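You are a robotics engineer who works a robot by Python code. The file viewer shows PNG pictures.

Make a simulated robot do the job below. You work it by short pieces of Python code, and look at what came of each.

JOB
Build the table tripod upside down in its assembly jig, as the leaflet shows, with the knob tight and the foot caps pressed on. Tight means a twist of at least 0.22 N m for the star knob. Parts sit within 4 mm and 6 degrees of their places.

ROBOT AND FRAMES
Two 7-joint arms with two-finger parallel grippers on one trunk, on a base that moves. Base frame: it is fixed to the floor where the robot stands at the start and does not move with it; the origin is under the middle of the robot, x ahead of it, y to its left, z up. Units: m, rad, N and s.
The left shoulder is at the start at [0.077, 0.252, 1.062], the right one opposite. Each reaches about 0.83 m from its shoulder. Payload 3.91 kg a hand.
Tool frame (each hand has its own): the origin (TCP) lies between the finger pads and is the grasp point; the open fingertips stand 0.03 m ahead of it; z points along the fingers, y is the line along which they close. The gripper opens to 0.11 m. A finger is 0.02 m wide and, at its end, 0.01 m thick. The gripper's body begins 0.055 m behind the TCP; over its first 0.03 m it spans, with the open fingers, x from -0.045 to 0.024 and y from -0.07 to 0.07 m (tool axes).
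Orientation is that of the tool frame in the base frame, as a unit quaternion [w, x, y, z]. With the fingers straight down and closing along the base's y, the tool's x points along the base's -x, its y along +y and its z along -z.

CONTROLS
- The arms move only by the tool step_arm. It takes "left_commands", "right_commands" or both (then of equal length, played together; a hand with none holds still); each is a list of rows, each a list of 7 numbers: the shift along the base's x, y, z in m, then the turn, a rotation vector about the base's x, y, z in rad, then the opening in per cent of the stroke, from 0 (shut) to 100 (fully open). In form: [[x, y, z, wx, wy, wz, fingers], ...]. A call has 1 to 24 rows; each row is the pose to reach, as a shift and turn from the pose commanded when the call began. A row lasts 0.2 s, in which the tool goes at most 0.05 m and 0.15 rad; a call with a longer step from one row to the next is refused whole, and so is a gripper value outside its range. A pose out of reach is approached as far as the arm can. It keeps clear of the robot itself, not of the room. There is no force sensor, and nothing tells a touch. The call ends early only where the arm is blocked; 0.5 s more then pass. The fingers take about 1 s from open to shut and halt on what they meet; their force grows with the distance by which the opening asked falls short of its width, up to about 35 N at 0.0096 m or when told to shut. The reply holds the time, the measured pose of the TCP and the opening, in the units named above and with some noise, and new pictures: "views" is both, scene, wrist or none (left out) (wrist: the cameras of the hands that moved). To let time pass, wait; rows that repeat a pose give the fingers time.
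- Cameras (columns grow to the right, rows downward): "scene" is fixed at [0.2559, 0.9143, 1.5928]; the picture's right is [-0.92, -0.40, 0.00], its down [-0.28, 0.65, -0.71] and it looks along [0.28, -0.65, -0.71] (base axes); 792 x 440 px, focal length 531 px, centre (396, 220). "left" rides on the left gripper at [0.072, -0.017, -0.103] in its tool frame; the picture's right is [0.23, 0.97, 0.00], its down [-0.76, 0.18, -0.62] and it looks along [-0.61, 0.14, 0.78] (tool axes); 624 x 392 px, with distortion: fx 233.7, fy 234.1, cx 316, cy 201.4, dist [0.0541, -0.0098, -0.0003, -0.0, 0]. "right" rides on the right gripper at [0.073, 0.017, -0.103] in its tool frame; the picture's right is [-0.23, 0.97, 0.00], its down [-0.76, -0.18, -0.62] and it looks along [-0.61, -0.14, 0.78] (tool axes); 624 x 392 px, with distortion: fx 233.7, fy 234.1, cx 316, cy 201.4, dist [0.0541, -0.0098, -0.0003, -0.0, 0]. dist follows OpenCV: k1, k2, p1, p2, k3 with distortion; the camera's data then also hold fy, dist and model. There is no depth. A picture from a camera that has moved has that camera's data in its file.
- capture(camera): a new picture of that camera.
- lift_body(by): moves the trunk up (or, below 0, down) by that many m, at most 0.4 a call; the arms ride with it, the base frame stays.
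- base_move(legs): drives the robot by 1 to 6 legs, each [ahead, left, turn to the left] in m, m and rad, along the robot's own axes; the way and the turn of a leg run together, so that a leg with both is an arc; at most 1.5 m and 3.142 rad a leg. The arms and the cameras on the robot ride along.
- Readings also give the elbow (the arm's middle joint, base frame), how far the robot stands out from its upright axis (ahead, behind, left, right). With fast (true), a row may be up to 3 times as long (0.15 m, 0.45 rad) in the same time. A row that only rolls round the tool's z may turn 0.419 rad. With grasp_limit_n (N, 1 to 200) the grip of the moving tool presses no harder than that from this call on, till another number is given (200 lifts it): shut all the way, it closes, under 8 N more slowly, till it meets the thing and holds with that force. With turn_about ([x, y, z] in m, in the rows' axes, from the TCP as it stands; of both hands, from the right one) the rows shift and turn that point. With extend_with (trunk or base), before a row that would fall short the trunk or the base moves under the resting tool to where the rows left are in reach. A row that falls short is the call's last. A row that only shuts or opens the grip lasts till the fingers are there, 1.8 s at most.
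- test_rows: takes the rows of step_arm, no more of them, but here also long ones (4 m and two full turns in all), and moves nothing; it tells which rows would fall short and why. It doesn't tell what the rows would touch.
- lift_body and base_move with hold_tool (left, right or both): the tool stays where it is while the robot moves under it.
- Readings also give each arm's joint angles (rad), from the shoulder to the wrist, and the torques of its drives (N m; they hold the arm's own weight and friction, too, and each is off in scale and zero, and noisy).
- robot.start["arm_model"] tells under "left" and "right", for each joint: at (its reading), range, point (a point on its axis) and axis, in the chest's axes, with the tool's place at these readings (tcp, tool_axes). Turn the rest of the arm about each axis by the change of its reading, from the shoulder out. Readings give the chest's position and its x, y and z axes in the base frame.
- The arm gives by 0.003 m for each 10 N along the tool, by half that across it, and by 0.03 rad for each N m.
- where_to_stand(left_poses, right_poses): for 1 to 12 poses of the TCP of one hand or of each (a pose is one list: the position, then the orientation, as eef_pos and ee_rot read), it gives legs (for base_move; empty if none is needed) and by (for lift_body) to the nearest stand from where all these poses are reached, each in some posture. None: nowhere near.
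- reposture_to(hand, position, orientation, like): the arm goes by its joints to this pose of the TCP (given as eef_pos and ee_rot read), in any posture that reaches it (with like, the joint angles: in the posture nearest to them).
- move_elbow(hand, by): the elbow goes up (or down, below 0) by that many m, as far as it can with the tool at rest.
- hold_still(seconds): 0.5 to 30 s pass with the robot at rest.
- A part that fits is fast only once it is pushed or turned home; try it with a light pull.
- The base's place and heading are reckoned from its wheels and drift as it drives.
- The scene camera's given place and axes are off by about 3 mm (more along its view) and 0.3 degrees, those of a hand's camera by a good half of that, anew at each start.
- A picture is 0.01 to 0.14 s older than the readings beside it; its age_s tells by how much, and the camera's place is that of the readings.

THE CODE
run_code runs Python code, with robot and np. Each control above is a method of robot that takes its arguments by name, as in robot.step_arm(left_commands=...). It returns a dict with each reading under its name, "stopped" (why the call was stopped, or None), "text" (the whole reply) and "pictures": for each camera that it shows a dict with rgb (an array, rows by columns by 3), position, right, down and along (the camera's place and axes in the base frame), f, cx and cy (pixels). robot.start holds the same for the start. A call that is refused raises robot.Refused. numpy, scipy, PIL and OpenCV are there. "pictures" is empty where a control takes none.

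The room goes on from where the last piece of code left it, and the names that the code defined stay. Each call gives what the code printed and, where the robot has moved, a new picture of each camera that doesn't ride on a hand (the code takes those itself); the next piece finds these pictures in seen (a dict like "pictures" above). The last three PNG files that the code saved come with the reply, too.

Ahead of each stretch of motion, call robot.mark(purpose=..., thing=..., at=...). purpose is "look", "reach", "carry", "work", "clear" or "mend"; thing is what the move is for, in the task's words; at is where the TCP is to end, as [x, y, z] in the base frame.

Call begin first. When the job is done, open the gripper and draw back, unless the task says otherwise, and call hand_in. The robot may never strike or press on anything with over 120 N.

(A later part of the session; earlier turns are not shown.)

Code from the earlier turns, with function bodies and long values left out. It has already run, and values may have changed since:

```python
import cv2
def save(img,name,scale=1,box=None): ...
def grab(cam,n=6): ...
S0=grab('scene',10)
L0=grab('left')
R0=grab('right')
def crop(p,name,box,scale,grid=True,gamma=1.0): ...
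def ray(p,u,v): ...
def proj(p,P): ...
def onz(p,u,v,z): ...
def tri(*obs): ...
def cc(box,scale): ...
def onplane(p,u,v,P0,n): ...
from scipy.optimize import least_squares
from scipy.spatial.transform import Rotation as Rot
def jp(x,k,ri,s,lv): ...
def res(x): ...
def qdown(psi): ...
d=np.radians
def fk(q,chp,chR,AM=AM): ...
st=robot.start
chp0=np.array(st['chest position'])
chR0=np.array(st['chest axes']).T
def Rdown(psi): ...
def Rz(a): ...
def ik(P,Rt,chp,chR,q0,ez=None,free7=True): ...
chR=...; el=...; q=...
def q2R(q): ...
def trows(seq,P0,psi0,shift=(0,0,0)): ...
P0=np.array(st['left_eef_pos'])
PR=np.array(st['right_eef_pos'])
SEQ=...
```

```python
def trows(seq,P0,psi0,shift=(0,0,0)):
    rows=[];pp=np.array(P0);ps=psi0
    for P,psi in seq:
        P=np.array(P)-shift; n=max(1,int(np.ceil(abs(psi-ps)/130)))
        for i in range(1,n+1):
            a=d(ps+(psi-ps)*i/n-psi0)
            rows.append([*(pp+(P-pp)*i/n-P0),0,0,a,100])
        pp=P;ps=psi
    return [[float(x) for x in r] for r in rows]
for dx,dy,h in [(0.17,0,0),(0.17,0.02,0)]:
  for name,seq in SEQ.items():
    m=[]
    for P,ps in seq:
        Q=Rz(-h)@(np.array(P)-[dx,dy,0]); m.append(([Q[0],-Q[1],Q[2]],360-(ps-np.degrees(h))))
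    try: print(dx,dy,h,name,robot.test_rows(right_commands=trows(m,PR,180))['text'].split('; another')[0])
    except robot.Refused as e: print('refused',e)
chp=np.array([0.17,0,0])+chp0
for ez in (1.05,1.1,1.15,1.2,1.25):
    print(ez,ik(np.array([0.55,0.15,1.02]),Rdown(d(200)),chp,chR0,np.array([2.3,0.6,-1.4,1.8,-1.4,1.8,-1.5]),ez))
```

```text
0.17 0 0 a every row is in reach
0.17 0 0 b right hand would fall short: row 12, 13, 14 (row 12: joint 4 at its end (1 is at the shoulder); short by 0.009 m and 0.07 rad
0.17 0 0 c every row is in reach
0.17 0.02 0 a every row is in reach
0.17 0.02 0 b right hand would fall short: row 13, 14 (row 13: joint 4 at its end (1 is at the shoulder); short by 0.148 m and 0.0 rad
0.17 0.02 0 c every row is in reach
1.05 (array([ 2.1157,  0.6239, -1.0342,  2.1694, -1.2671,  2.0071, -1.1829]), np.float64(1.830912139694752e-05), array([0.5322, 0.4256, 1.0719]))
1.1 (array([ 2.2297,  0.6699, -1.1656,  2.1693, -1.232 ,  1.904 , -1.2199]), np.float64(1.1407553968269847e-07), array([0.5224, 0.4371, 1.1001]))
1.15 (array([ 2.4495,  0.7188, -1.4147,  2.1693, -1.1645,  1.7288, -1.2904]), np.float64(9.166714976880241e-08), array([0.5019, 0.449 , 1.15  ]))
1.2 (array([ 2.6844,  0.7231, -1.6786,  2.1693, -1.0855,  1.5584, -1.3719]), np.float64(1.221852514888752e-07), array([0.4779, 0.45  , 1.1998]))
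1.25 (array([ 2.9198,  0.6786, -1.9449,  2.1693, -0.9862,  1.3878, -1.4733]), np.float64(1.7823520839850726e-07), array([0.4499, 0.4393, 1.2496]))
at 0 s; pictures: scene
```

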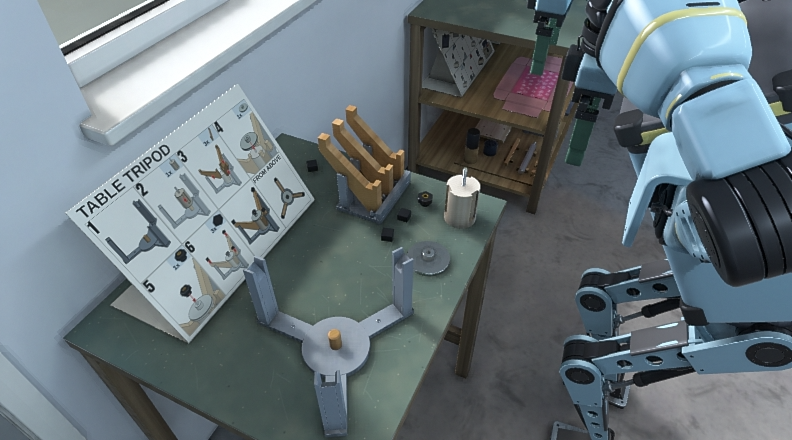

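```python
robot.mark(purpose='reach',thing='hub (centre column)',at=[0.50,0.12,1.02])
r=robot.base_move(legs=[[0.14,0,0]]); print(r['text'])
def ease(n):
    t=np.arange(1,n+1)/n; return 0.5*t+0.5*(3*t*t-2*t**3)
D=np.array([-0.13,-0.26,-0.04])
rows=[[*(D*s),0,0,0,100] for s in ease(8)]
r=robot.step_arm(right_commands=[[float(x) for x in w] for w in rows]); print(r['text'])
```

```text
time_s: 5.3
left_eef_pos: [0.3626, 0.2541, 1.1773]
left_ee_rot: [0.0, 0.0, 1.0, 0.0]
left_gripper_width: 0.1099
left_joint angles: [0.525, 2.213, 0.96, 2.152, -0.522, 1.773, -2.091]
left_joint torques: [4.92, 6.73, 3.68, -4.34, 0.03, 0.12, -0.13]
left_elbow: [0.2043, 0.503, 1.2783]
right_eef_pos: [0.4669, -0.0069, 1.1495]
right_ee_rot: [0.0, 0.001, 1.0, 0.0]
right_gripper_width: 0.11
right_joint angles: [2.508, 0.164, -1.103, 1.695, -1.093, 2.011, -1.414]
right_joint torques: [15.51, -1.32, 7.59, -3.32, 0.03, -0.07, -0.29]
right_elbow: [0.4826, -0.2817, 1.1972]
trunk travel left (down, up): [-0.325, 0.189]
robot x, y, heading: [0.102, 0.003, 0.002]
stands out: [0.452, 0.311, 0.579, 0.345]
chest position: [0.1616, 0.0004, 1.0731]
chest axes: [[0.8457, -0.0017, -0.5337], [0.002, 1.0, 0.0], [0.5337, -0.0011, 0.8457]]
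stopped in leg 1: the robot was blocked (the scanner: something stands in the base's way); the commanded pose is now the measured one
time_s: 6.1
left_eef_pos: [0.364, 0.2543, 1.1782]
left_ee_rot: [0.0, 0.0, 1.0, 0.0]
left_gripper_width: 0.1099
left_joint angles: [0.525, 2.213, 0.96, 2.154, -0.524, 1.772, -2.091]
left_joint torques: [4.7, 7.23, 3.74, -4.47, 0.04, 0.16, -0.16]
left_elbow: [0.2015, 0.5037, 1.2835]
right_eef_pos: [0.4452, -0.051, 1.1432]
right_ee_rot: [0.001, 0.001, 1.0, 0.0]
right_gripper_width: 0.11
right_joint angles: [2.581, 0.333, -1.176, 1.868, -0.974, 1.913, -1.415]
right_joint torques: [13.79, -1.9, 7.52, -4.28, 0.14, 0.1, -0.37]
right_elbow: [0.4649, -0.3355, 1.2139]
right hand out of reach, approached as far as the arm can: row 2 (row 2: the arm would meet the robot's body; short by 0.012 m and 0.0 rad)
right joints allow a turn about the tool's z of: [1.047, 0.0]
trunk travel left (down, up): [-0.325, 0.189]
robot x, y, heading: [0.102, 0.003, 0.002]
stands out: [0.434, 0.311, 0.58, 0.401]
chest position: [0.1614, 0.0005, 1.0734]
chest axes: [[0.8459, -0.0019, -0.5334], [0.002, 1.0, -0.0005], [0.5334, -0.0006, 0.8459]]
at 6 s; pictures: scene
```

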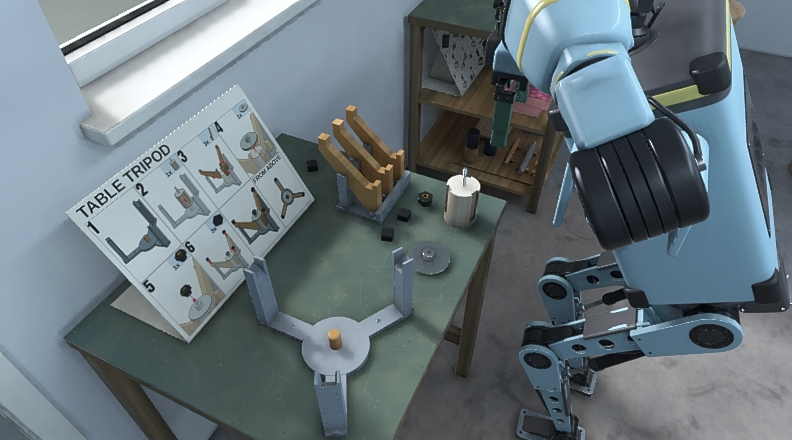

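```python
def fl(rows): return [[float(x) for x in w] for w in rows]
for D in ([0.0,-0.27,-0.06],[0.02,-0.25,-0.03],[0.03,-0.25,-0.10]):
    rows=fl([[*(np.array(D)*s),0,0,0,100] for s in ease(8)])
    t=robot.test_rows(right_commands=rows)['text']; print(D,t)
    if t.startswith('every'):
        r=robot.step_arm(right_commands=rows); print(r['text']); break
```

```text
[0.0, -0.27, -0.06] right hand would fall short: row 1, 2, 3, 4, 5, 6, 7, 8 (row 1: the arm would meet the robot's body; short by 0.018 m and 0.0 rad; another posture of the arm reaches the last pose; with extend_with the robot looks for a place from which the rows are in reach)
[0.02, -0.25, -0.03] right hand would fall short: row 1, 2, 3, 4, 5, 6, 7, 8 (row 1: the arm would meet the robot's body; short by 0.015 m and 0.0 rad; another posture of the arm reaches the last pose; with extend_with the robot looks for a place from which the rows are in reach)
[0.03, -0.25, -0.1] every row is in reach
time_s: 8.1
left_eef_pos: [0.3641, 0.2536, 1.1774]
left_ee_rot: [0.0, 0.0, 1.0, 0.0]
left_gripper_width: 0.1099
left_joint angles: [0.525, 2.211, 0.958, 2.155, -0.524, 1.772, -2.091]
left_joint torques: [5.21, 7.17, 4.05, -4.73, 0.06, 0.2, -0.16]
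left_elbow: [0.2015, 0.5037, 1.2835]
right_eef_pos: [0.4742, -0.3007, 1.0415]
right_ee_rot: [0.0, 0.001, 1.0, 0.001]
right_gripper_width: 0.11
right_joint angles: [2.477, 1.168, -1.368, 2.196, -1.14, 1.897, -2.028]
right_joint torques: [11.75, -6.37, 7.52, -2.64, -0.01, 0.02, -0.25]
right_elbow: [0.3213, -0.5477, 1.1231]
right joints allow a turn about the tool's z of: [5.061, -0.873]
trunk travel left (down, up): [-0.325, 0.189]
robot x, y, heading: [0.102, 0.003, 0.002]
stands out: [0.424, 0.311, 0.579, 0.616]
chest position: [0.1613, 0.0002, 1.0747]
chest axes: [[0.8462, -0.0017, -0.5329], [0.002, 1.0, 0.0], [0.5329, -0.0011, 0.8462]]
at 8 s; pictures: scene
```

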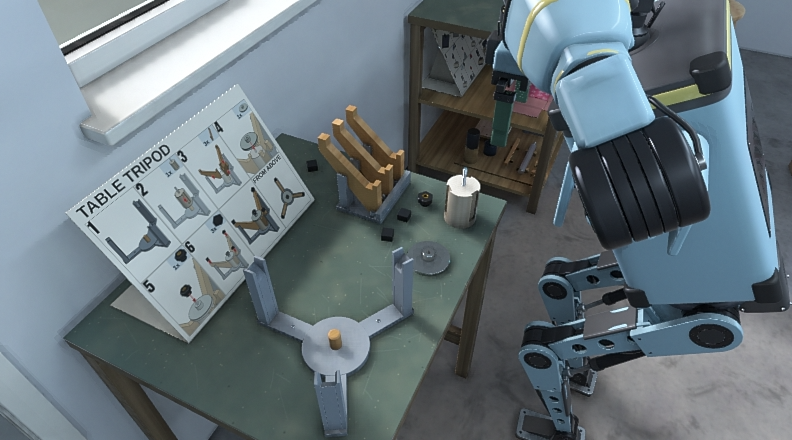

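```python
def grab(cam,n=6):
    ims=[];ps=[];rs=[]
    for i in range(n):
        r=robot.capture(camera=cam); p=r['pictures'][cam]; ims.append(p['rgb'].astype(np.float32)); ps.append(p); rs.append(r)
    p=dict(p); p['f32']=np.mean(ims,0); p['rgb']=np.clip(p['f32']+.5,0,255).astype(np.uint8); p['cam']=cam
    if cam=='scene': p['cx']=395.5;p['cy']=219.5
    else:
        for k in ('position','right','down','along'): p[k]=np.mean([x[k] for x in ps],0)
    h='right' if cam=='right' else 'left'
    p['tcp']=np.mean([r[h+'_eef_pos'] for r in rs],0); p['tcp_sd']=np.std([r[h+'_eef_pos'] for r in rs],0)
    p['R']=Rot.from_matrix([q2R(r[h+'_ee_rot']) for r in rs]).mean().as_matrix()
    p['w']=np.mean([r[h+'_gripper_width'] for r in rs]); p['q']=np.mean([r[h+'_joint angles'] for r in rs],0); p['tau']=np.mean([r[h+'_joint torques'] for r in rs],0)
    return p
V={}
V['a0']=grab('left',8); print(V['a0']['tcp'],V['a0']['tcp_sd'])
chp=np.array(r['chest position']);chR=np.array(r['chest axes']).T
tgt=np.array([0.475,0.10,1.01])
q,e,el=ik(tgt,Rdown(d(216.5)),chp,chR,np.array([2.3,0.6,-1.4,1.8,-1.4,1.8,-1.5]),1.13);print(q,e,el)
robot.mark(purpose='reach',thing='hub (centre column)',at=[0.4635,0.085,0.85])
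r=robot.reposture_to(hand='left',position=[float(x) for x in tgt],orientation=[float(x) for x in qdown(d(216.5))],like=[float(x) for x in q]); print(r['text'])
V['a1']=grab('left',8); print(V['a1']['tcp'],V['a1']['tcp_sd'])
crop(V['a0'],'a.png',(0,0,624,260),2.4);crop(V['a1'],'b.png',(0,0,624,260),2.4)
```

```text
Traceback (most recent call last):
  File "code15", line 16, in <module>
    V['a0']=grab('left',8); print(V['a0']['tcp'],V['a0']['tcp_sd'])
            ~~~~^^^^^^^^^^
  File "code15", line 11, in grab
    p['tcp']=np.mean([r[h+'_eef_pos'] for r in rs],0); p['tcp_sd']=np.std([r[h+'_eef_pos'] for r in rs],0)
                      ~^^^^^^^^^^^^^^
KeyError: 'left_eef_pos'
at 8 s; pictures: none, as the robot has not moved
```

```python
c=robot.capture(camera='left'); print(c.keys(), c['text'])
for i in range(4):
    p=robot.capture(camera='left')['pictures']['left']; print(p['position'],p['right'],p['along'],p['age_s'])
print(r.keys())
```

```text
dict_keys(['stopped', 'text', 'taken', 'pictures']) taken
[0.2927 0.2368 1.2815] [-0.2247  0.9744  0.0009] [ 0.6067  0.1407 -0.7823] 0.045
[0.2927 0.2368 1.2815] [-0.2247  0.9744  0.0009] [ 0.6067  0.1407 -0.7823] 0.045
[0.2927 0.2368 1.2815] [-0.2247  0.9744  0.0009] [ 0.6067  0.1407 -0.7823] 0.045
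[0.2927 0.2368 1.2815] [-0.2247  0.9744  0.0009] [ 0.6067  0.1407 -0.7823] 0.045
dict_keys(['stopped', 'text', 'time_s', 'left_eef_pos', 'left_ee_rot', 'left_gripper_width', 'left_joint angles', 'left_joint torques', 'left_elbow', 'right_eef_pos', 'right_ee_rot', 'right_gripper_width', 'right_joint angles', 'right_joint torques', 'right_elbow', "right joints allow a turn about the tool's z of", 'trunk travel left (down, up)', 'robot x, y, heading', 'stands out', 'chest position', 'chest axes', 'pictures'])
at 8 s; pictures: none, as the robot has not moved
```

```python
LAST=r
def grab(cam,n=6):
    ims=[]
    for i in range(n):
        p=robot.capture(camera=cam)['pictures'][cam]; ims.append(p['rgb'].astype(np.float32))
    p=dict(p); p['f32']=np.mean(ims,0); p['rgb']=np.clip(p['f32']+.5,0,255).astype(np.uint8); p['cam']=cam
    if cam=='scene': p['cx']=395.5;p['cy']=219.5
    h='right' if cam=='right' else 'left'
    p['tcp']=np.array(LAST[h+'_eef_pos']); p['R']=q2R(LAST[h+'_ee_rot']); p['w']=LAST[h+'_gripper_width']; p['q']=np.array(LAST[h+'_joint angles'])
    p['chp']=np.array(LAST['chest position']);p['chR']=np.array(LAST['chest axes']).T
    return p
V={}
V['a0']=grab('left',8)
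chp=np.array(r['chest position']);chR=np.array(r['chest axes']).T
tgt=np.array([0.475,0.10,1.01])
q,e,el=ik(tgt,Rdown(d(216.5)),chp,chR,np.array([2.3,0.6,-1.4,1.8,-1.4,1.8,-1.5]),1.13);print(q,e,el)
robot.mark(purpose='reach',thing='hub (centre column)',at=[0.4635,0.085,0.85])
LAST=r=robot.reposture_to(hand='left',position=[float(x) for x in tgt],orientation=[float(x) for x in qdown(d(216.5))],like=[float(x) for x in q]); print(r['text'])
V['a1']=grab('left',8)
crop(V['a0'],'a.png',(0,0,624,260),2.4);crop(V['a1'],'b.png',(0,0,624,260),2.4)
```

```text
[ 2.3304  0.5497 -1.322   2.1431 -1.2325  1.768  -0.854 ] 1.4068360992159967e-07 [0.4708 0.4007 1.13  ]
time_s: 14.0
left_eef_pos: [0.4739, 0.1002, 1.0108]
left_ee_rot: [-0.001, -0.313, 0.95, 0.0]
left_gripper_width: 0.1099
left_joint angles: [2.353, 0.557, -1.346, 2.142, -1.222, 1.747, -0.864]
left_joint torques: [14.34, 0.4, 7.51, -1.1, -0.01, 0.11, -0.18]
left_elbow: [0.4668, 0.4004, 1.1344]
right_eef_pos: [0.4739, -0.3011, 1.042]
right_ee_rot: [0.0, 0.001, 1.0, 0.0]
right_gripper_width: 0.11
right_joint angles: [2.471, 1.168, -1.367, 2.196, -1.141, 1.899, -2.026]
right_joint torques: [11.62, -5.63, 7.43, -2.92, 0.08, 0.0, -0.3]
right_elbow: [0.3213, -0.5477, 1.1231]
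trunk travel left (down, up): [-0.325, 0.189]
robot x, y, heading: [0.102, 0.003, 0.002]
stands out: [0.446, 0.311, 0.47, 0.616]
chest position: [0.1611, -0.0001, 1.0746]
chest axes: [[0.8466, -0.0017, -0.5322], [0.002, 1.0, 0.0], [0.5322, -0.0011, 0.8466]]
at 14 s; pictures: scene, a.png, b.png
```

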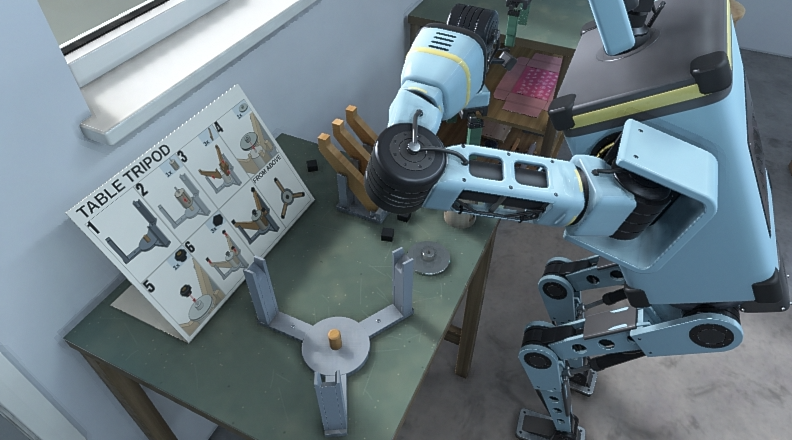

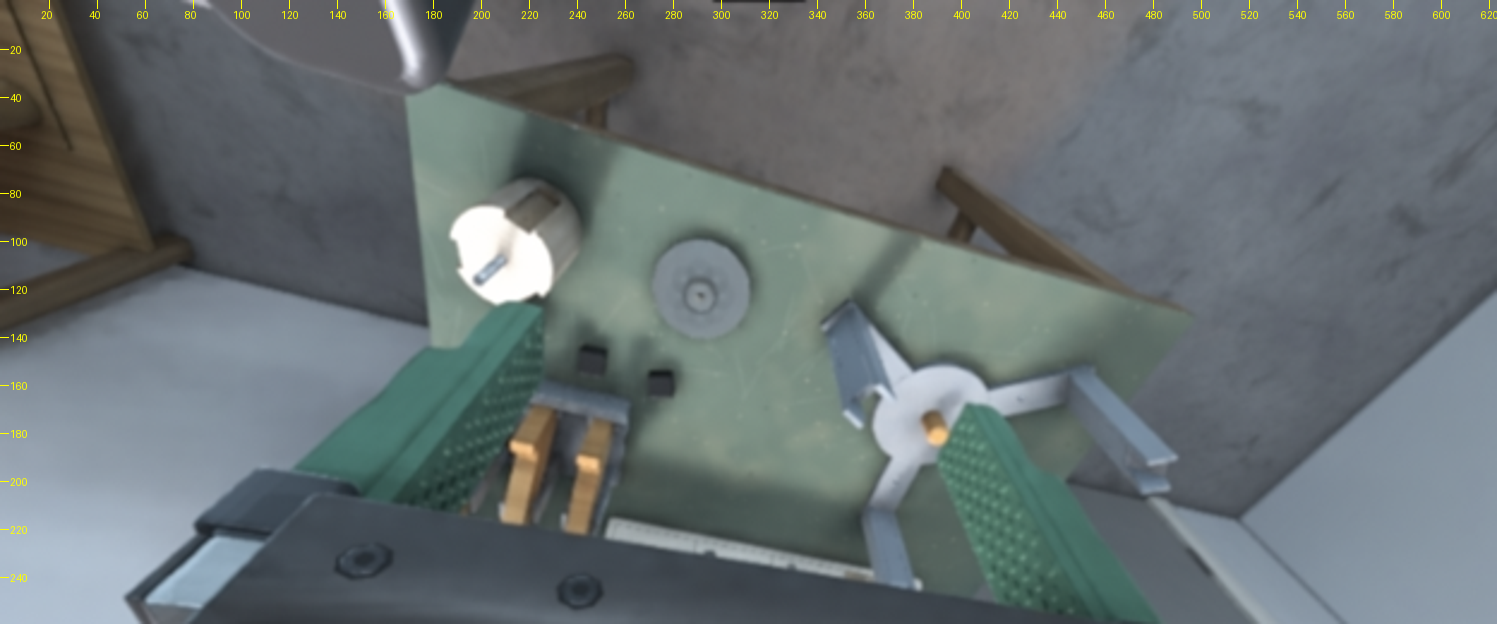

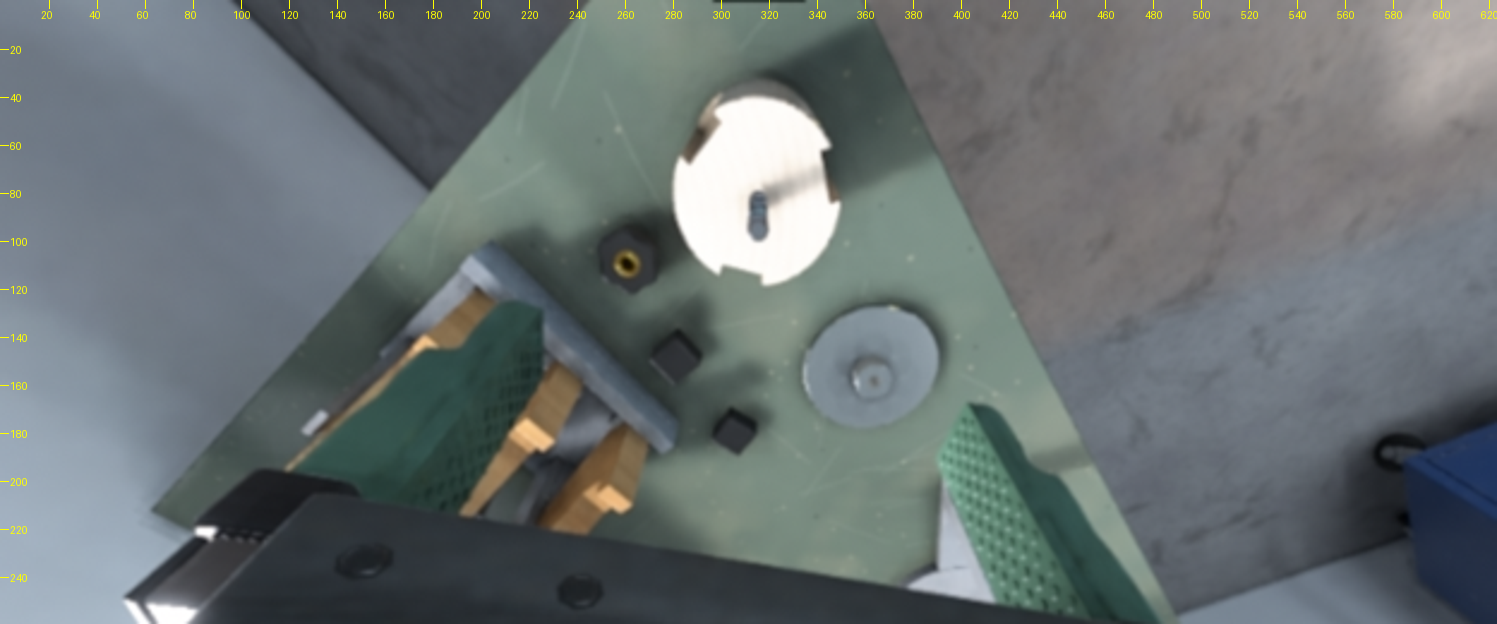

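```python
from scipy.ndimage import map_coordinates, gaussian_filter
from PIL import ImageDraw
def camR(p):
    M=np.stack([p['right'],p['down'],p['along']],1); U,_,Vt=np.linalg.svd(M); return U@Vt
L0['tcp']=np.array(st['left_eef_pos']);L0['R']=q2R(st['left_ee_rot']);L0['w']=0.11;L0['cam']='left';L0['f32']=L0['rgb'].astype(np.float32);V['L0']=L0
for k,p in V.items():
    print(k,p['R'].T@(p['position']-p['tcp']),(p['R'].T@camR(p)).T.round(4).tolist())
def seg(a,b,n=None,m=0.15):
    a=np.array(a,float);b=np.array(b,float); n=n or max(3,int(np.linalg.norm(b-a)/0.002)); t=np.linspace(m,1-m,n)[:,None]
    return np.hstack([a+(b-a)*t,np.tile((b-a)/np.linalg.norm(b-a),(n,1))])
def arc(c,r,a0=0,a1=2*np.pi,n=40):
    a=np.linspace(a0,a1,n,endpoint=False)+(a1-a0)/n/2; z=np.zeros(n)
    return np.stack([c[0]+r*np.cos(a),c[1]+r*np.sin(a),c[2]+z,-np.sin(a),np.cos(a),z],1)
def xf(E,t,R): return np.hstack([E[:,:3]@R.T+t,E[:,3:]@R.T])
def gripmask(p):
    m=np.ones((p['rgb'].shape[0],p['rgb'].shape[1]),np.uint8)
    if p['cam']!='left': return m
    cv2.fillPoly(m,[np.int32([[48,246],[78,215],[105,192],[150,197],[152,204],[480,255],[545,325],[624,392],[0,392],[0,345],[72,270]])],0)
    for s in (1,-1):
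        for (z0,z1,t,xx) in ((-0.07,0.032,0.012,0.0115),(-0.07,0.008,0.02,0.0125)):
            P=np.array([[x,s*y,z] for x in (-xx,xx) for y in (p['w']/2-0.0015,p['w']/2+t) for z in (z0,z1)])
            uv=proj(p,P@p['R'].T+p['tcp']); cv2.fillConvexPoly(m,cv2.convexHull(np.int32(uv.round())),0)
    return cv2.erode(m,np.ones((3,3),np.uint8))
def findedges(p,E,rng=3,thr=4,mask=None):
    uv=proj(p,E[:,:3]); t=proj(p,E[:,:3]+1e-4*E[:,3:])-uv; t/=np.linalg.norm(t,axis=1)[:,None]+1e-12; n=np.stack([t[:,1],-t[:,0]],1)
    if 'g' not in p: p['g']=np.stack([gaussian_filter(p['f32'][...,c],0.5) for c in range(3)],-1); p['m']=gripmask(p)
    s=np.arange(-rng-0.5,rng+0.51,0.125); Q=uv[:,None]+s[None,:,None]*n[:,None]
    I=np.stack([map_coordinates(p['g'][...,c],[Q[...,1],Q[...,0]],order=3,mode='nearest') for c in range(3)],-1)
    G=np.linalg.norm(I[:,8:]-I[:,:-8],axis=-1)/np.sqrt(3); ss=s[4:-4]
    i=np.argmax(G*np.exp(-0.5*(ss/(1.2*rng))**2),1); 
    off=np.zeros(len(E)); ok=np.zeros(len(E),bool)
    for j in range(len(E)):
        k=i[j]
        while 0<k<len(ss)-1 and max(G[j,k-1],G[j,k+1])>G[j,k]: k+=1 if G[j,k+1]>G[j,k-1] else -1
        if 0<k<len(ss)-1 and G[j,k]>thr:
            a,b,c_=G[j,k-1:k+2]; off[j]=ss[k]+0.125*0.5*(a-c_)/(a-2*b+c_-1e-9); ok[j]=True
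    H,W=p['m'].shape; ui=np.int32(uv.round()); ins=(ui[:,0]>3)&(ui[:,0]<W-4)&(ui[:,1]>3)&(ui[:,1]<H-4)
    ok&=ins; ok[ins]&=p['m'][ui[ins,1],ui[ins,0]]>0
    return uv+off[:,None]*n,n,ok
def efit(model,x0,free,views,rngs=(4,2.5,1.5,1.5),prior=None,thr=4,verbose=True):
    x=np.array(x0,float); free=list(free)
    for rng in rngs:
        obs=[findedges(p,model(x,p),rng,thr) for p in views]
        def res(y):
            xx=x.copy();xx[free]=y
            o=[(((proj(p,model(xx,p)[:,:3])-q)*n).sum(1))[ok] for p,(q,n,ok) in zip(views,obs)]
            if prior is not None: o.append((y-np.array(x0)[free])/np.array(prior)[free]*0.3)
            return np.concatenate(o)
        r=least_squares(res,x[free],loss='cauchy',f_scale=0.35,x_scale='jac'); x[free]=r.x
    if verbose: print('n',len(r.fun),'med res',np.median(abs(r.fun)).round(3))
    return x
def overlay(p,Es,name,box=None,scale=None,gamma=1.0,pad=12):
    if not isinstance(Es,list): Es=[Es]
    uvs=[proj(p,E[:,:3]) for E in Es]; a=np.vstack(uvs); H,W=p['rgb'].shape[:2]
    if box is None: box=(max(0,int(a[:,0].min())-pad),max(0,int(a[:,1].min())-pad),min(W,int(a[:,0].max())+pad),min(H,int(a[:,1].max())+pad))
    scale=scale or min(14,1200/(box[2]-box[0]),1000/(box[3]-box[1]))
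    im=crop(p,name,box,scale,gamma=gamma); dr=ImageDraw.Draw(im)
    for uv,col in zip(uvs,[(255,0,0),(0,255,255),(255,0,255),(0,255,0),(255,255,0)]*5):
        for u,v in uv:
            X=(u+.5-box[0])*scale;Y=(v+.5-box[1])*scale; dr.ellipse([X-1.5,Y-1.5,X+1.5,Y+1.5],fill=col)
    im.save(name); return box,scale
def hubtop(x,p=None):
    cx,cy,z,yaw,R,hw,rb_=x[:7]; E=[]
    for k in range(3):
        a=k*2*np.pi/3; Rk=Rz(a); xo=np.sqrt(R*R-hw*hw)
        E+=[arc([0,0,0],R,a+d(20),a+d(100),20),xf(seg([rb_,-hw,0],[rb_,hw,0],8),0,Rk),xf(seg([rb_,hw,0],[xo,hw,0],2,0.4),0,Rk),xf(seg([rb_,-hw,0],[xo,-hw,0],2,0.4),0,Rk)]
    return xf(np.vstack(E),np.array([cx,cy,z]),Rz(yaw))
R0['cam']='right';R0['f32']=R0['rgb'].astype(np.float32);S0['cam']='scene';S0['f32']=S0['rgb'].astype(np.float32)
x0=[0.4635,0.085,0.853,d(36.5),0.035,0.0097,0.029]
for nm,vs,fr in [('a1',[V['a1']],[0,1,3,4,5,6]),('a0',[V['a0']],[0,1,3,4,5,6]),('R0',[R0],[0,1,3,4,5,6]),('S0',[S0],[0,1,3,4,5,6]),('a0a1',[V['a0'],V['a1']],range(7))]:
    x=efit(hubtop,x0,fr,vs); print(nm,x,np.degrees(x[3]))
overlay(V['a1'],hubtop(x),'a.png')
```

```text
a0 [ 0.0714 -0.0168 -0.1041] [[0.2247, 0.9744, -0.0009], [-0.7625, 0.1752, -0.6229], [-0.6068, 0.1407, 0.7823]]
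a1 [ 0.0708 -0.0194 -0.1026] [[0.2293, 0.9734, -0.0014], [-0.7616, 0.1785, -0.623], [-0.6061, 0.1439, 0.7823]]
L0 [ 0.0711 -0.0166 -0.1028] [[0.2242, 0.9746, 0.0002], [-0.7625, 0.1755, -0.6228], [-0.607, 0.1395, 0.7824]]
n 96 med res 0.107
a1 [0.4644 0.0846 0.853  0.627  0.035  0.0097 0.0288] 35.92616865770454
n 70 med res 0.09
a0 [0.4635 0.0837 0.853  0.6367 0.0354 0.0097 0.0293] 36.482148089016725
n 96 med res 0.091
R0 [0.4626 0.0844 0.853  0.6363 0.0349 0.0097 0.0289] 36.45934212919664
n 94 med res 0.099
S0 [0.464  0.0862 0.853  0.6422 0.0353 0.0094 0.0291] 36.796996877014884
n 164 med res 0.172
a0a1 [0.4642 0.0844 0.8537 0.6268 0.0349 0.0097 0.0288] 35.91351609106279
at 14 s; pictures: a.png
```

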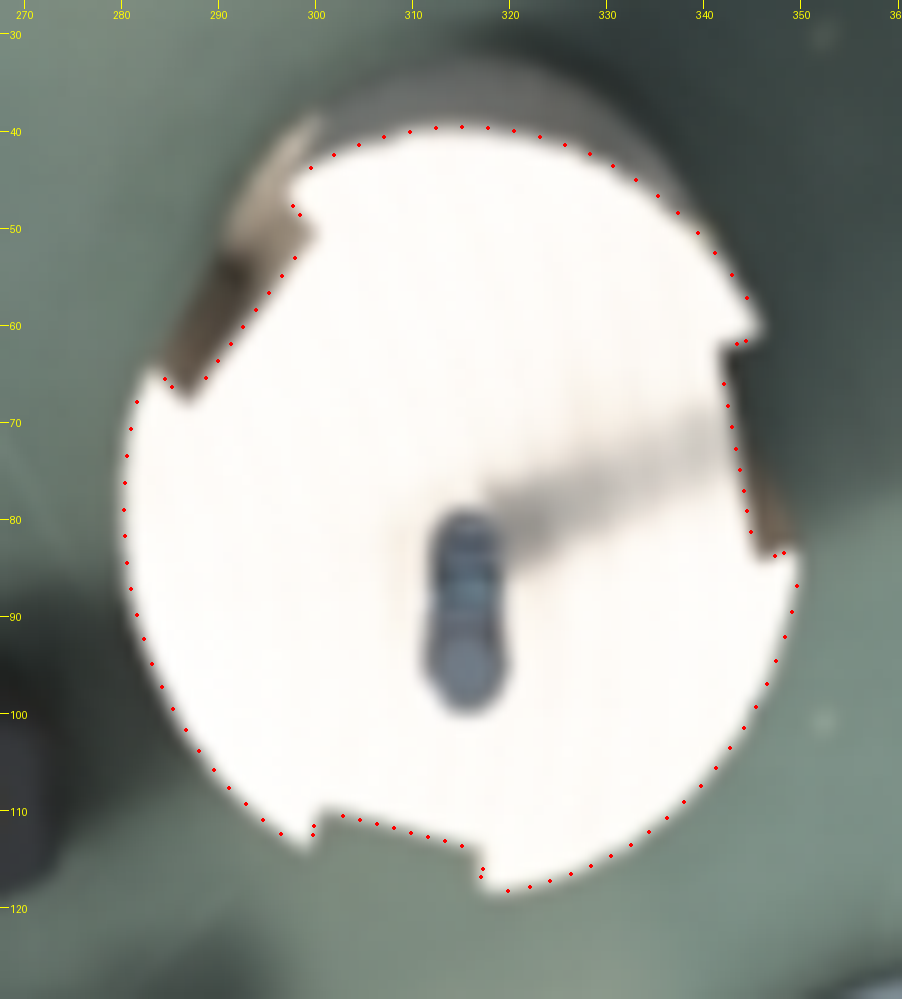

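```python
from scipy.interpolate import CubicSpline, PchipInterpolator
CAM_T=np.array([0.0715,-0.0168,-0.103]); 
CAM_R=camR(dict(right=np.array([0.2255,0.9742,0]),down=np.array([-0.7622,0.1764,-0.6228]),along=np.array([-0.6068,0.1405,0.7823])))
def toolpose(p):
    R=camR(p)@CAM_R.T; return p['position']-R@CAM_T,R
def psi_of(R): return np.degrees(np.arctan2(R[1,0],R[0,0]))%360
CMD=dict(P=tgt.copy(),psi=216.5,tilt=np.zeros(3),g=100.)
def Rcmd(psi,tilt): return Rot.from_rotvec(tilt).as_matrix()@Rdown(d(psi))
def plan(wps,v=0.04,w=0.135,minrows=2):
    # wps: list of (P,psi,g[,tilt]); smooth path through them
    K=[np.r_[CMD['P'],CMD['psi'],CMD['g'],CMD['tilt']]]
    for wp in wps:
        K.append(np.r_[wp[0],K[-1][3] if wp[1] is None else wp[1],K[-1][4] if wp[2] is None else wp[2],wp[3] if len(wp)>3 else K[-1][5:]])
    K=np.array(K); 
    def cost(D): return np.maximum(np.linalg.norm(D[:,:3],axis=1)/v,np.hypot(d(D[:,3]),np.linalg.norm(D[:,5:],axis=1))/w)
    s=np.r_[0,np.cumsum(np.maximum(cost(np.diff(K,axis=0)),1e-3))]
    f=PchipInterpolator(s,K); u=np.linspace(0,s[-1],600); X=f(u); c=np.r_[0,np.cumsum(cost(np.diff(X,axis=0))+1e-9)]
    n=max(minrows,int(np.ceil(c[-1]+1.0)))
    sp=np.ones(n); sp[0]=0.55; sp[-1]=0.45; t=np.cumsum(sp)/sp.sum()*c[-1]
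    return f(np.interp(t,c,u))
def torows(X):
    R0_=Rcmd(CMD['psi'],CMD['tilt']); rows=[]
    for k in X:
        if np.allclose(k[5:],0) and np.allclose(CMD['tilt'],0): rv=[0,0,d(k[3]-CMD['psi'])]
        else: rv=Rot.from_matrix(Rcmd(k[3],k[5:])@R0_.T).as_rotvec()
        rows.append([*(k[:3]-CMD['P']),*rv,min(100,max(0,k[4]))])
    return fl(rows)
def brief(r):
    for ln in r['text'].split('\n'):
        if not ln.startswith(('right_','chest axes','stands out','trunk travel','robot x','right joints')): print('  ',ln)
def run(X,**kw):
    global LAST
    nch=int(np.ceil(len(X)/24)); 
    for Xi in np.array_split(X,nch):
        LAST=r=robot.step_arm(left_commands=torows(Xi),**kw)
        k=Xi[-1]; CMD.update(P=k[:3].copy(),psi=float(k[3]),g=float(k[4]),tilt=k[5:].copy())
        if r['stopped'] or 'out of reach' in r['text'] or 'fell short' in r['text']:
            print('!!!! STOP',r['stopped']); brief(r); raise RuntimeError('stopped')
    return r
def test(X):
    idx=np.unique(np.linspace(0,len(X)-1,min(24,len(X))).round().astype(int))
    return robot.test_rows(left_commands=torows(X[idx]))['text']
def go(wps,v=0.04,w=0.135,minrows=2,quiet=False,**kw):
    X=plan(wps,v,w,minrows); t=test(X)
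    if not t.startswith('every'): raise RuntimeError(t)
    r=run(X,**kw)
    if not quiet: brief(r)
    return r
def grip(g,**kw):
    r=run(np.array([np.r_[CMD['P'],CMD['psi'],g,CMD['tilt']]]),**kw); print('width',r['left_gripper_width']); return r
def look(k,n=8):
    p=V[k]=grab('left',n); p['tcp_read']=p['tcp']; p['tcp'],p['R']=toolpose(p); p['cmd']=dict(CMD)
    print(k,'tcp',p['tcp'],'-cmd',(p['tcp']-CMD['P'])*1000,'rot err',Rot.from_matrix(p['R']@Rcmd(CMD['psi'],CMD['tilt']).T).as_rotvec(),'w',p['w']); return p
for k,p in V.items(): p['tcp_read']=p['tcp']; p['tcp'],p['R']=toolpose(p); print(k,p['tcp'],p['tcp_read'],psi_of(p['R']))
go([([0.4642,0.0845,0.93],216.2,85),([0.4642,0.0845,0.85],216.2,82)],v=0.03)
look('a2')
crop(V['a2'],'a.png',(0,0,624,300),2.4)
```

```text
a0 [0.3642 0.2536 1.1785] [0.3641 0.2536 1.1774] 179.9525463465343
a1 [0.4757 0.0988 1.0104] [0.4739 0.1002 1.0108] 216.69249845862842
L0 [0.2625 0.2546 1.1777] [0.2621 0.2545 1.1779] 180.0348776107538
   time_s: 15.7
   left_eef_pos: [0.4644, 0.0839, 0.8508]
   left_ee_rot: [-0.001, -0.31, 0.951, 0.002]
   left_gripper_width: 0.0914
   left_joint angles: [2.08, 0.525, -1.597, 2.241, -1.635, 1.56, -0.792]
   left_joint torques: [14.68, -0.2, 7.22, 1.81, -0.06, 0.04, -0.1]
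   left_elbow: [0.4807, 0.3926, 1.0448]
   left joints allow a turn about the tool's z of: [2.094, -3.84]
   chest position: [0.1612, -0.0001, 1.0742]
a2 tcp [0.4658 0.0823 0.8509] -cmd [ 1.5711 -2.1636  0.8871] rot err [ 0.0006  0.0031 -0.0003] w 0.0914
at 16 s; pictures: scene, a.png
```

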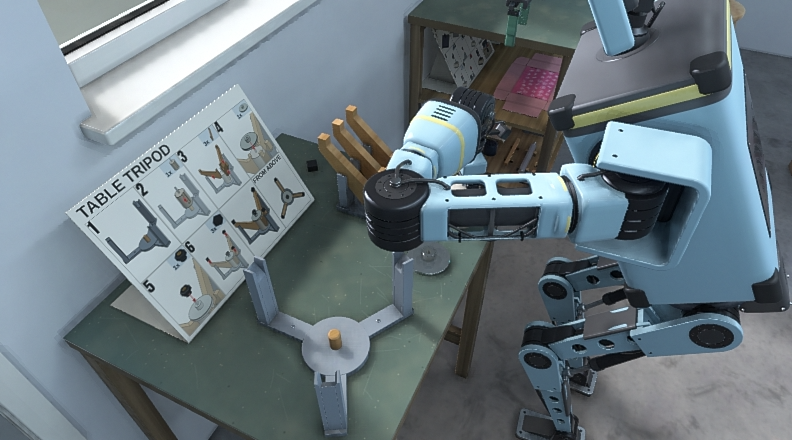

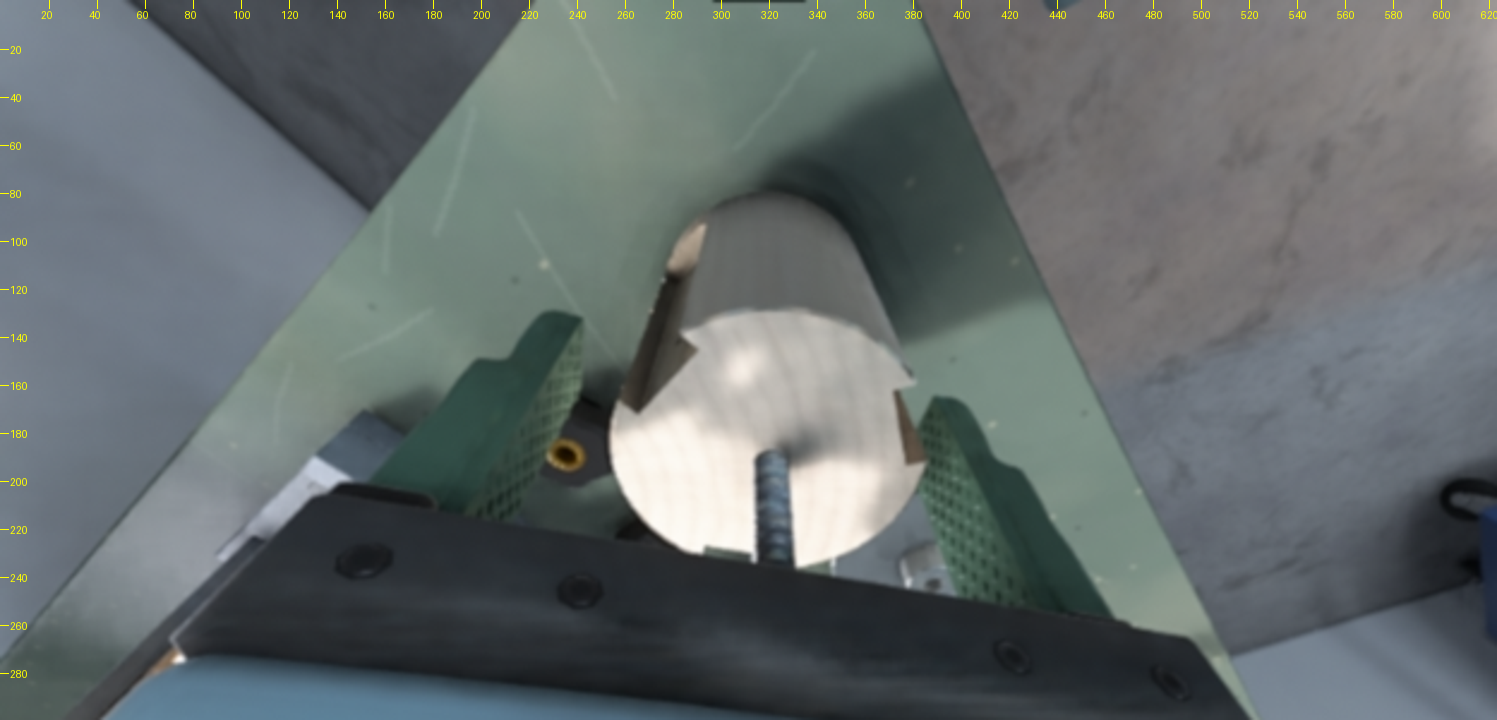

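```python
x0=[0.4642,0.0844,0.8537,d(36.2),0.035,0.0097,0.0288]
x=efit(hubtop,x0,[0,1,2,3,5,6],[V['a2']],rngs=(6,4,2,1.5)); print(x,np.degrees(x[3]))
x=efit(hubtop,x0,[0,1,2,3,5,6],[V['a1']],rngs=(6,4,2,1.5)); print(x,np.degrees(x[3]))
for k,p in V.items():
    if 'q' in p:
        P,R_,_=fk(p['q'],p['chp'],p['chR']); print(k,'fk',P,'cam',p['tcp'],'read',p['tcp_read'],psi_of(R_),psi_of(p['R']))
import time
for i in range(3):
    time.sleep(0.5); print(robot.capture(camera='left')['pictures']['left']['position'])
print(robot.test_rows(left_commands=[[0,0,0.01,0,0,0,82]]).keys())
```

```text
code18:66: RuntimeWarning: invalid value encountered in sqrt
  a=k*2*np.pi/3; Rk=Rz(a); xo=np.sqrt(R*R-hw*hw)
n 64 med res 0.188
[0.4653 0.0848 0.8519 0.6227 0.035  0.01   0.0289] 35.67594364029143
n 96 med res 0.107
[0.4644 0.0846 0.8529 0.627  0.035  0.0097 0.0288] 35.9261687407381
a0 fk [0.3641 0.2548 1.1786] cam [0.3642 0.2536 1.1785] read [0.3641 0.2536 1.1774] 179.8939124715457 179.9525463465343
a1 fk [0.4751 0.1002 1.0104] cam [0.4757 0.0988 1.0104] read [0.4739 0.1002 1.0108] 216.52290630355319 216.69249845862842
a2 fk [0.4649 0.0844 0.851 ] cam [0.4658 0.0823 0.8509] read [0.4644 0.0839 0.8508] 216.12454988071954 216.18551690945873
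[0.4183 0.0265 0.954 ]
[0.4183 0.0265 0.954 ]
[0.4183 0.0265 0.954 ]
dict_keys(['stopped', 'text', 'every row is in reach', 'pictures'])
at 16 s; pictures: scene
```

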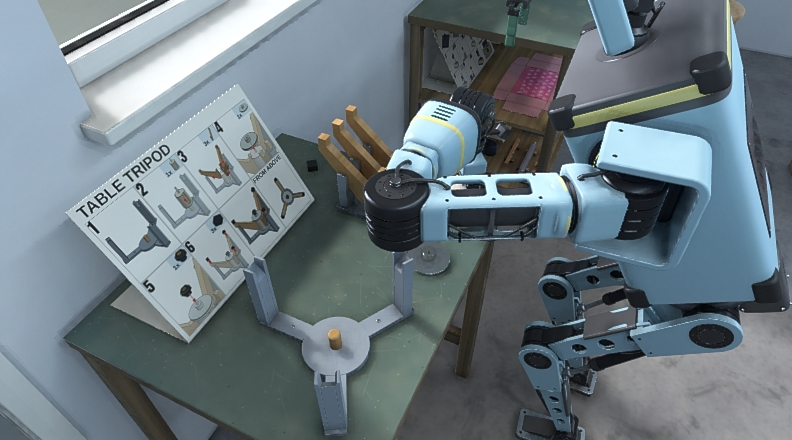

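```python
grip(0)
look('a3')
robot.mark(purpose='carry',thing='hub onto the jig peg',at=[0.56,0.488,0.86])
X=plan([([0.475,0.10,0.92],212,0),([0.57,0.27,0.935],195,0),([0.585,0.40,0.93],180,0)])
print(test(X))
print(test(plan([([0.475,0.10,0.92],212,0),([0.57,0.27,0.935],195,0),([0.585,0.40,0.93],180,0),([0.56,0.488,0.93],176,0),([0.56,0.488,0.86],176,0)])))
x=efit(hubtop,x0,[0,1,2,3,5,6],[V['a3']],rngs=(6,4,2,1.5)); print(x,np.degrees(x[3]))
p=V['a3']; print('in tool',p['R'].T@(x[:3]-p['tcp']))
overlay(p,hubtop(x),'a.png',pad=40)
```

```text
width 0.0696
a3 tcp [0.4654 0.0825 0.8508] -cmd [ 1.2439 -2.0374  0.7807] rot err [ 0.0001  0.0026 -0.0006] w 0.0696
every row is in reach
every row is in reach
n 38 med res 0.087
[0.4664 0.0831 0.8519 0.6255 0.035  0.0039 0.0289] 35.83790169467686
in tool [-0.0012 -0.     -0.0011]
at 17 s; pictures: scene, a.png
```

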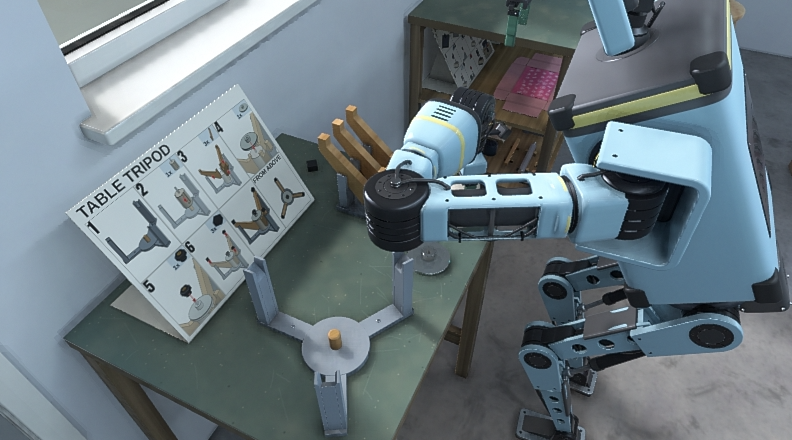

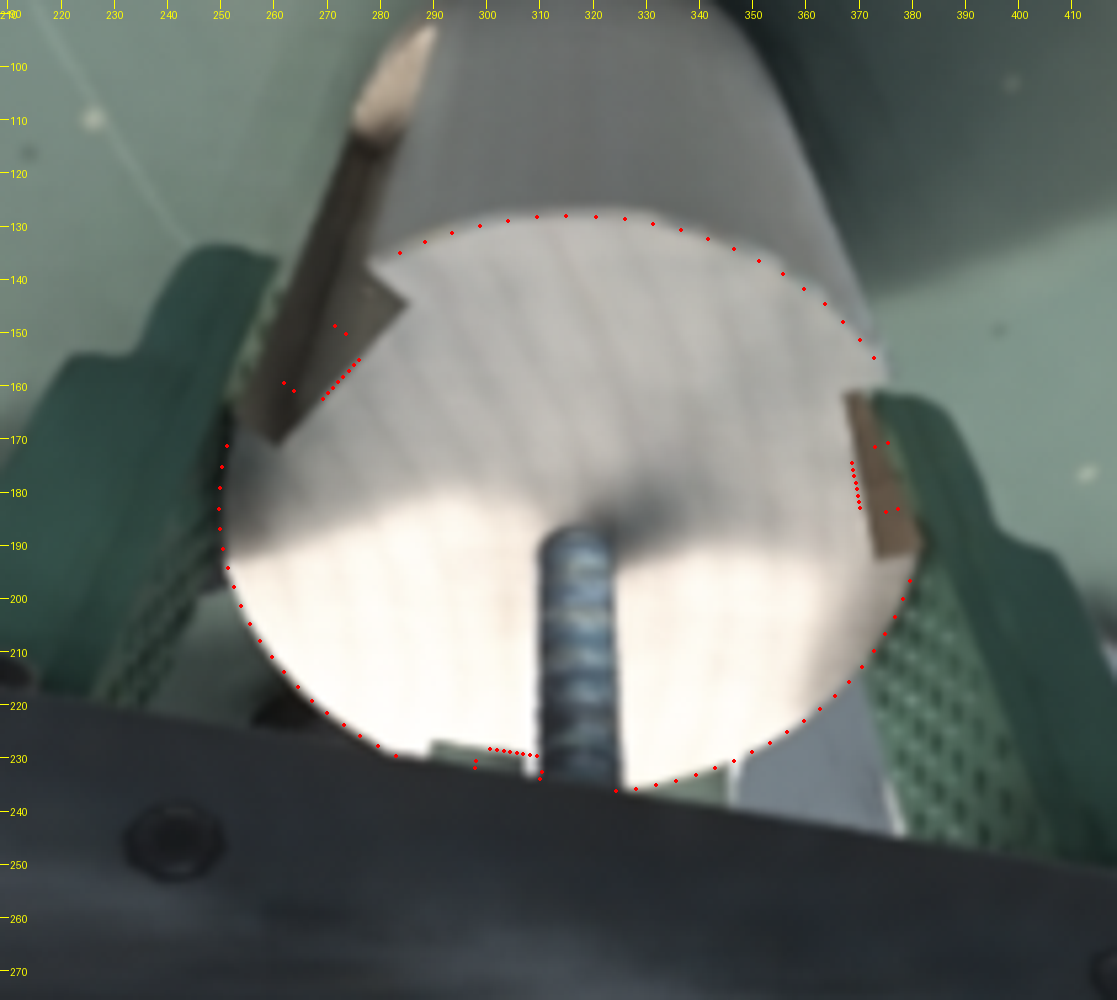

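```python
x=efit(hubtop,[0.466,0.0831,0.8519,d(35.8),0.035,0.0099,0.0289],[0,1,2,3],[V['a3']],rngs=(3,2,1.5)); print(x,np.degrees(x[3]))
p=V['a3']; print('in tool',p['R'].T@(x[:3]-p['tcp']))
go([([0.47,0.095,0.90],213,0),([0.565,0.27,0.93],195,0),([0.578,0.41,0.925],179,0)])
look('a4')
crop(V['a4'],'a.png',(0,0,624,300),2.4)
```

```text
n 41 med res 0.098
[0.4664 0.0832 0.8518 0.6205 0.035  0.0099 0.0289] 35.55352563354627
in tool [-0.0012 -0.     -0.001 ]
   time_s: 19.5
   left_eef_pos: [0.5774, 0.41, 0.9239]
   left_ee_rot: [-0.002, 0.01, 1.0, -0.002]
   left_gripper_width: 0.0
   left_joint angles: [2.121, 1.257, -1.407, 1.855, -1.527, 1.719, -2.557]
   left_joint torques: [12.3, -0.09, 7.95, 1.17, -0.08, 0.09, -0.09]
   left_elbow: [0.3117, 0.5595, 1.0642]
   left joints allow a turn about the tool's z of: [0.349, -5.411]
   chest position: [0.161, -0.0002, 1.075]
a4 tcp [0.5756 0.4125 0.9251] -cmd [-2.4186  2.4663  0.118 ] rot err [-0.0025  0.002  -0.0004] w 0.0
at 20 s; pictures: scene, a.png
```

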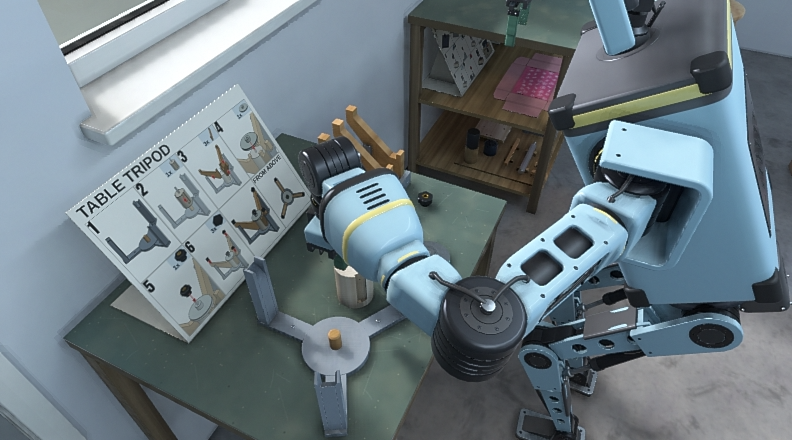

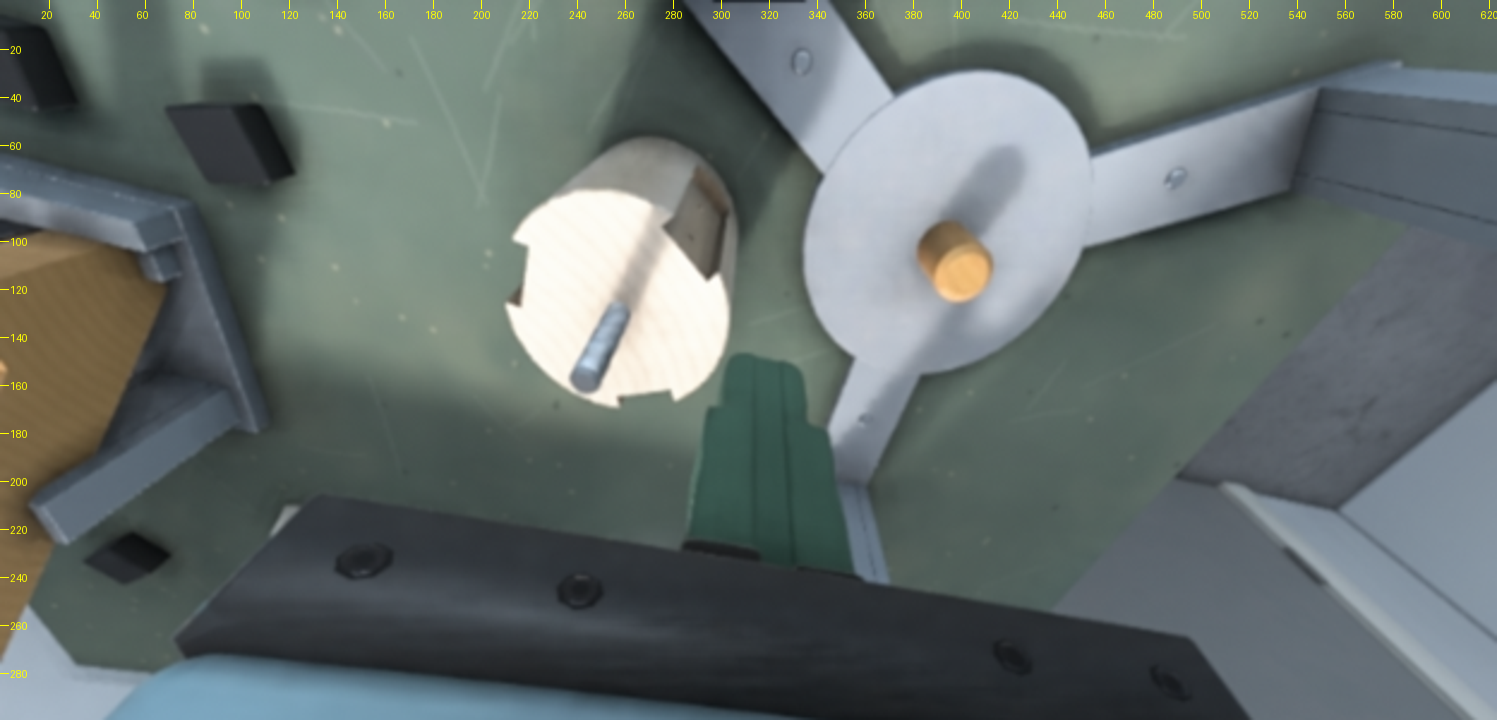

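```python
p=V['a4']
c=onz(p,257,127,0.853); print(c, [np.degrees(np.arctan2(*(onz(p,u,v,0.853)-c)[1::-1])) for u,v in [(287,105),(218,114),(269,163)]])
S1=grab('scene',8)
crop(S1,'b.png',(280,140,520,400),4)
def jigbase(x,p=None):
    cx,cy,yaw,zd,Rd,za,hw,zp,rp=x[:9]; E=[]
    for k in range(3):
        a=k*2*np.pi/3
        E+=[arc([0,0,zd],Rd,a+d(20),a+d(100),24)]
        for s in (1,-1): E+=[xf(seg([0.065,s*hw,za],[0.125,s*hw,za],14,0),0,Rz(a))]
    E+=[arc([0,0,zp],rp,n=24)]
    return xf(np.vstack(E),np.array([cx,cy,0]),Rz(yaw))
xj=np.array([0.5595,0.488,-0.028,0.767,0.06,0.765,0.0176,0.802,0.0095])
overlay(p,[jigbase(xj)],'a.png')
```

```text
[0.5789 0.367  0.853 ] [np.float64(135.70433713312588), np.float64(-97.07732386600046), np.float64(21.50147483067521)]
at 20 s; pictures: b.png, a.png
```

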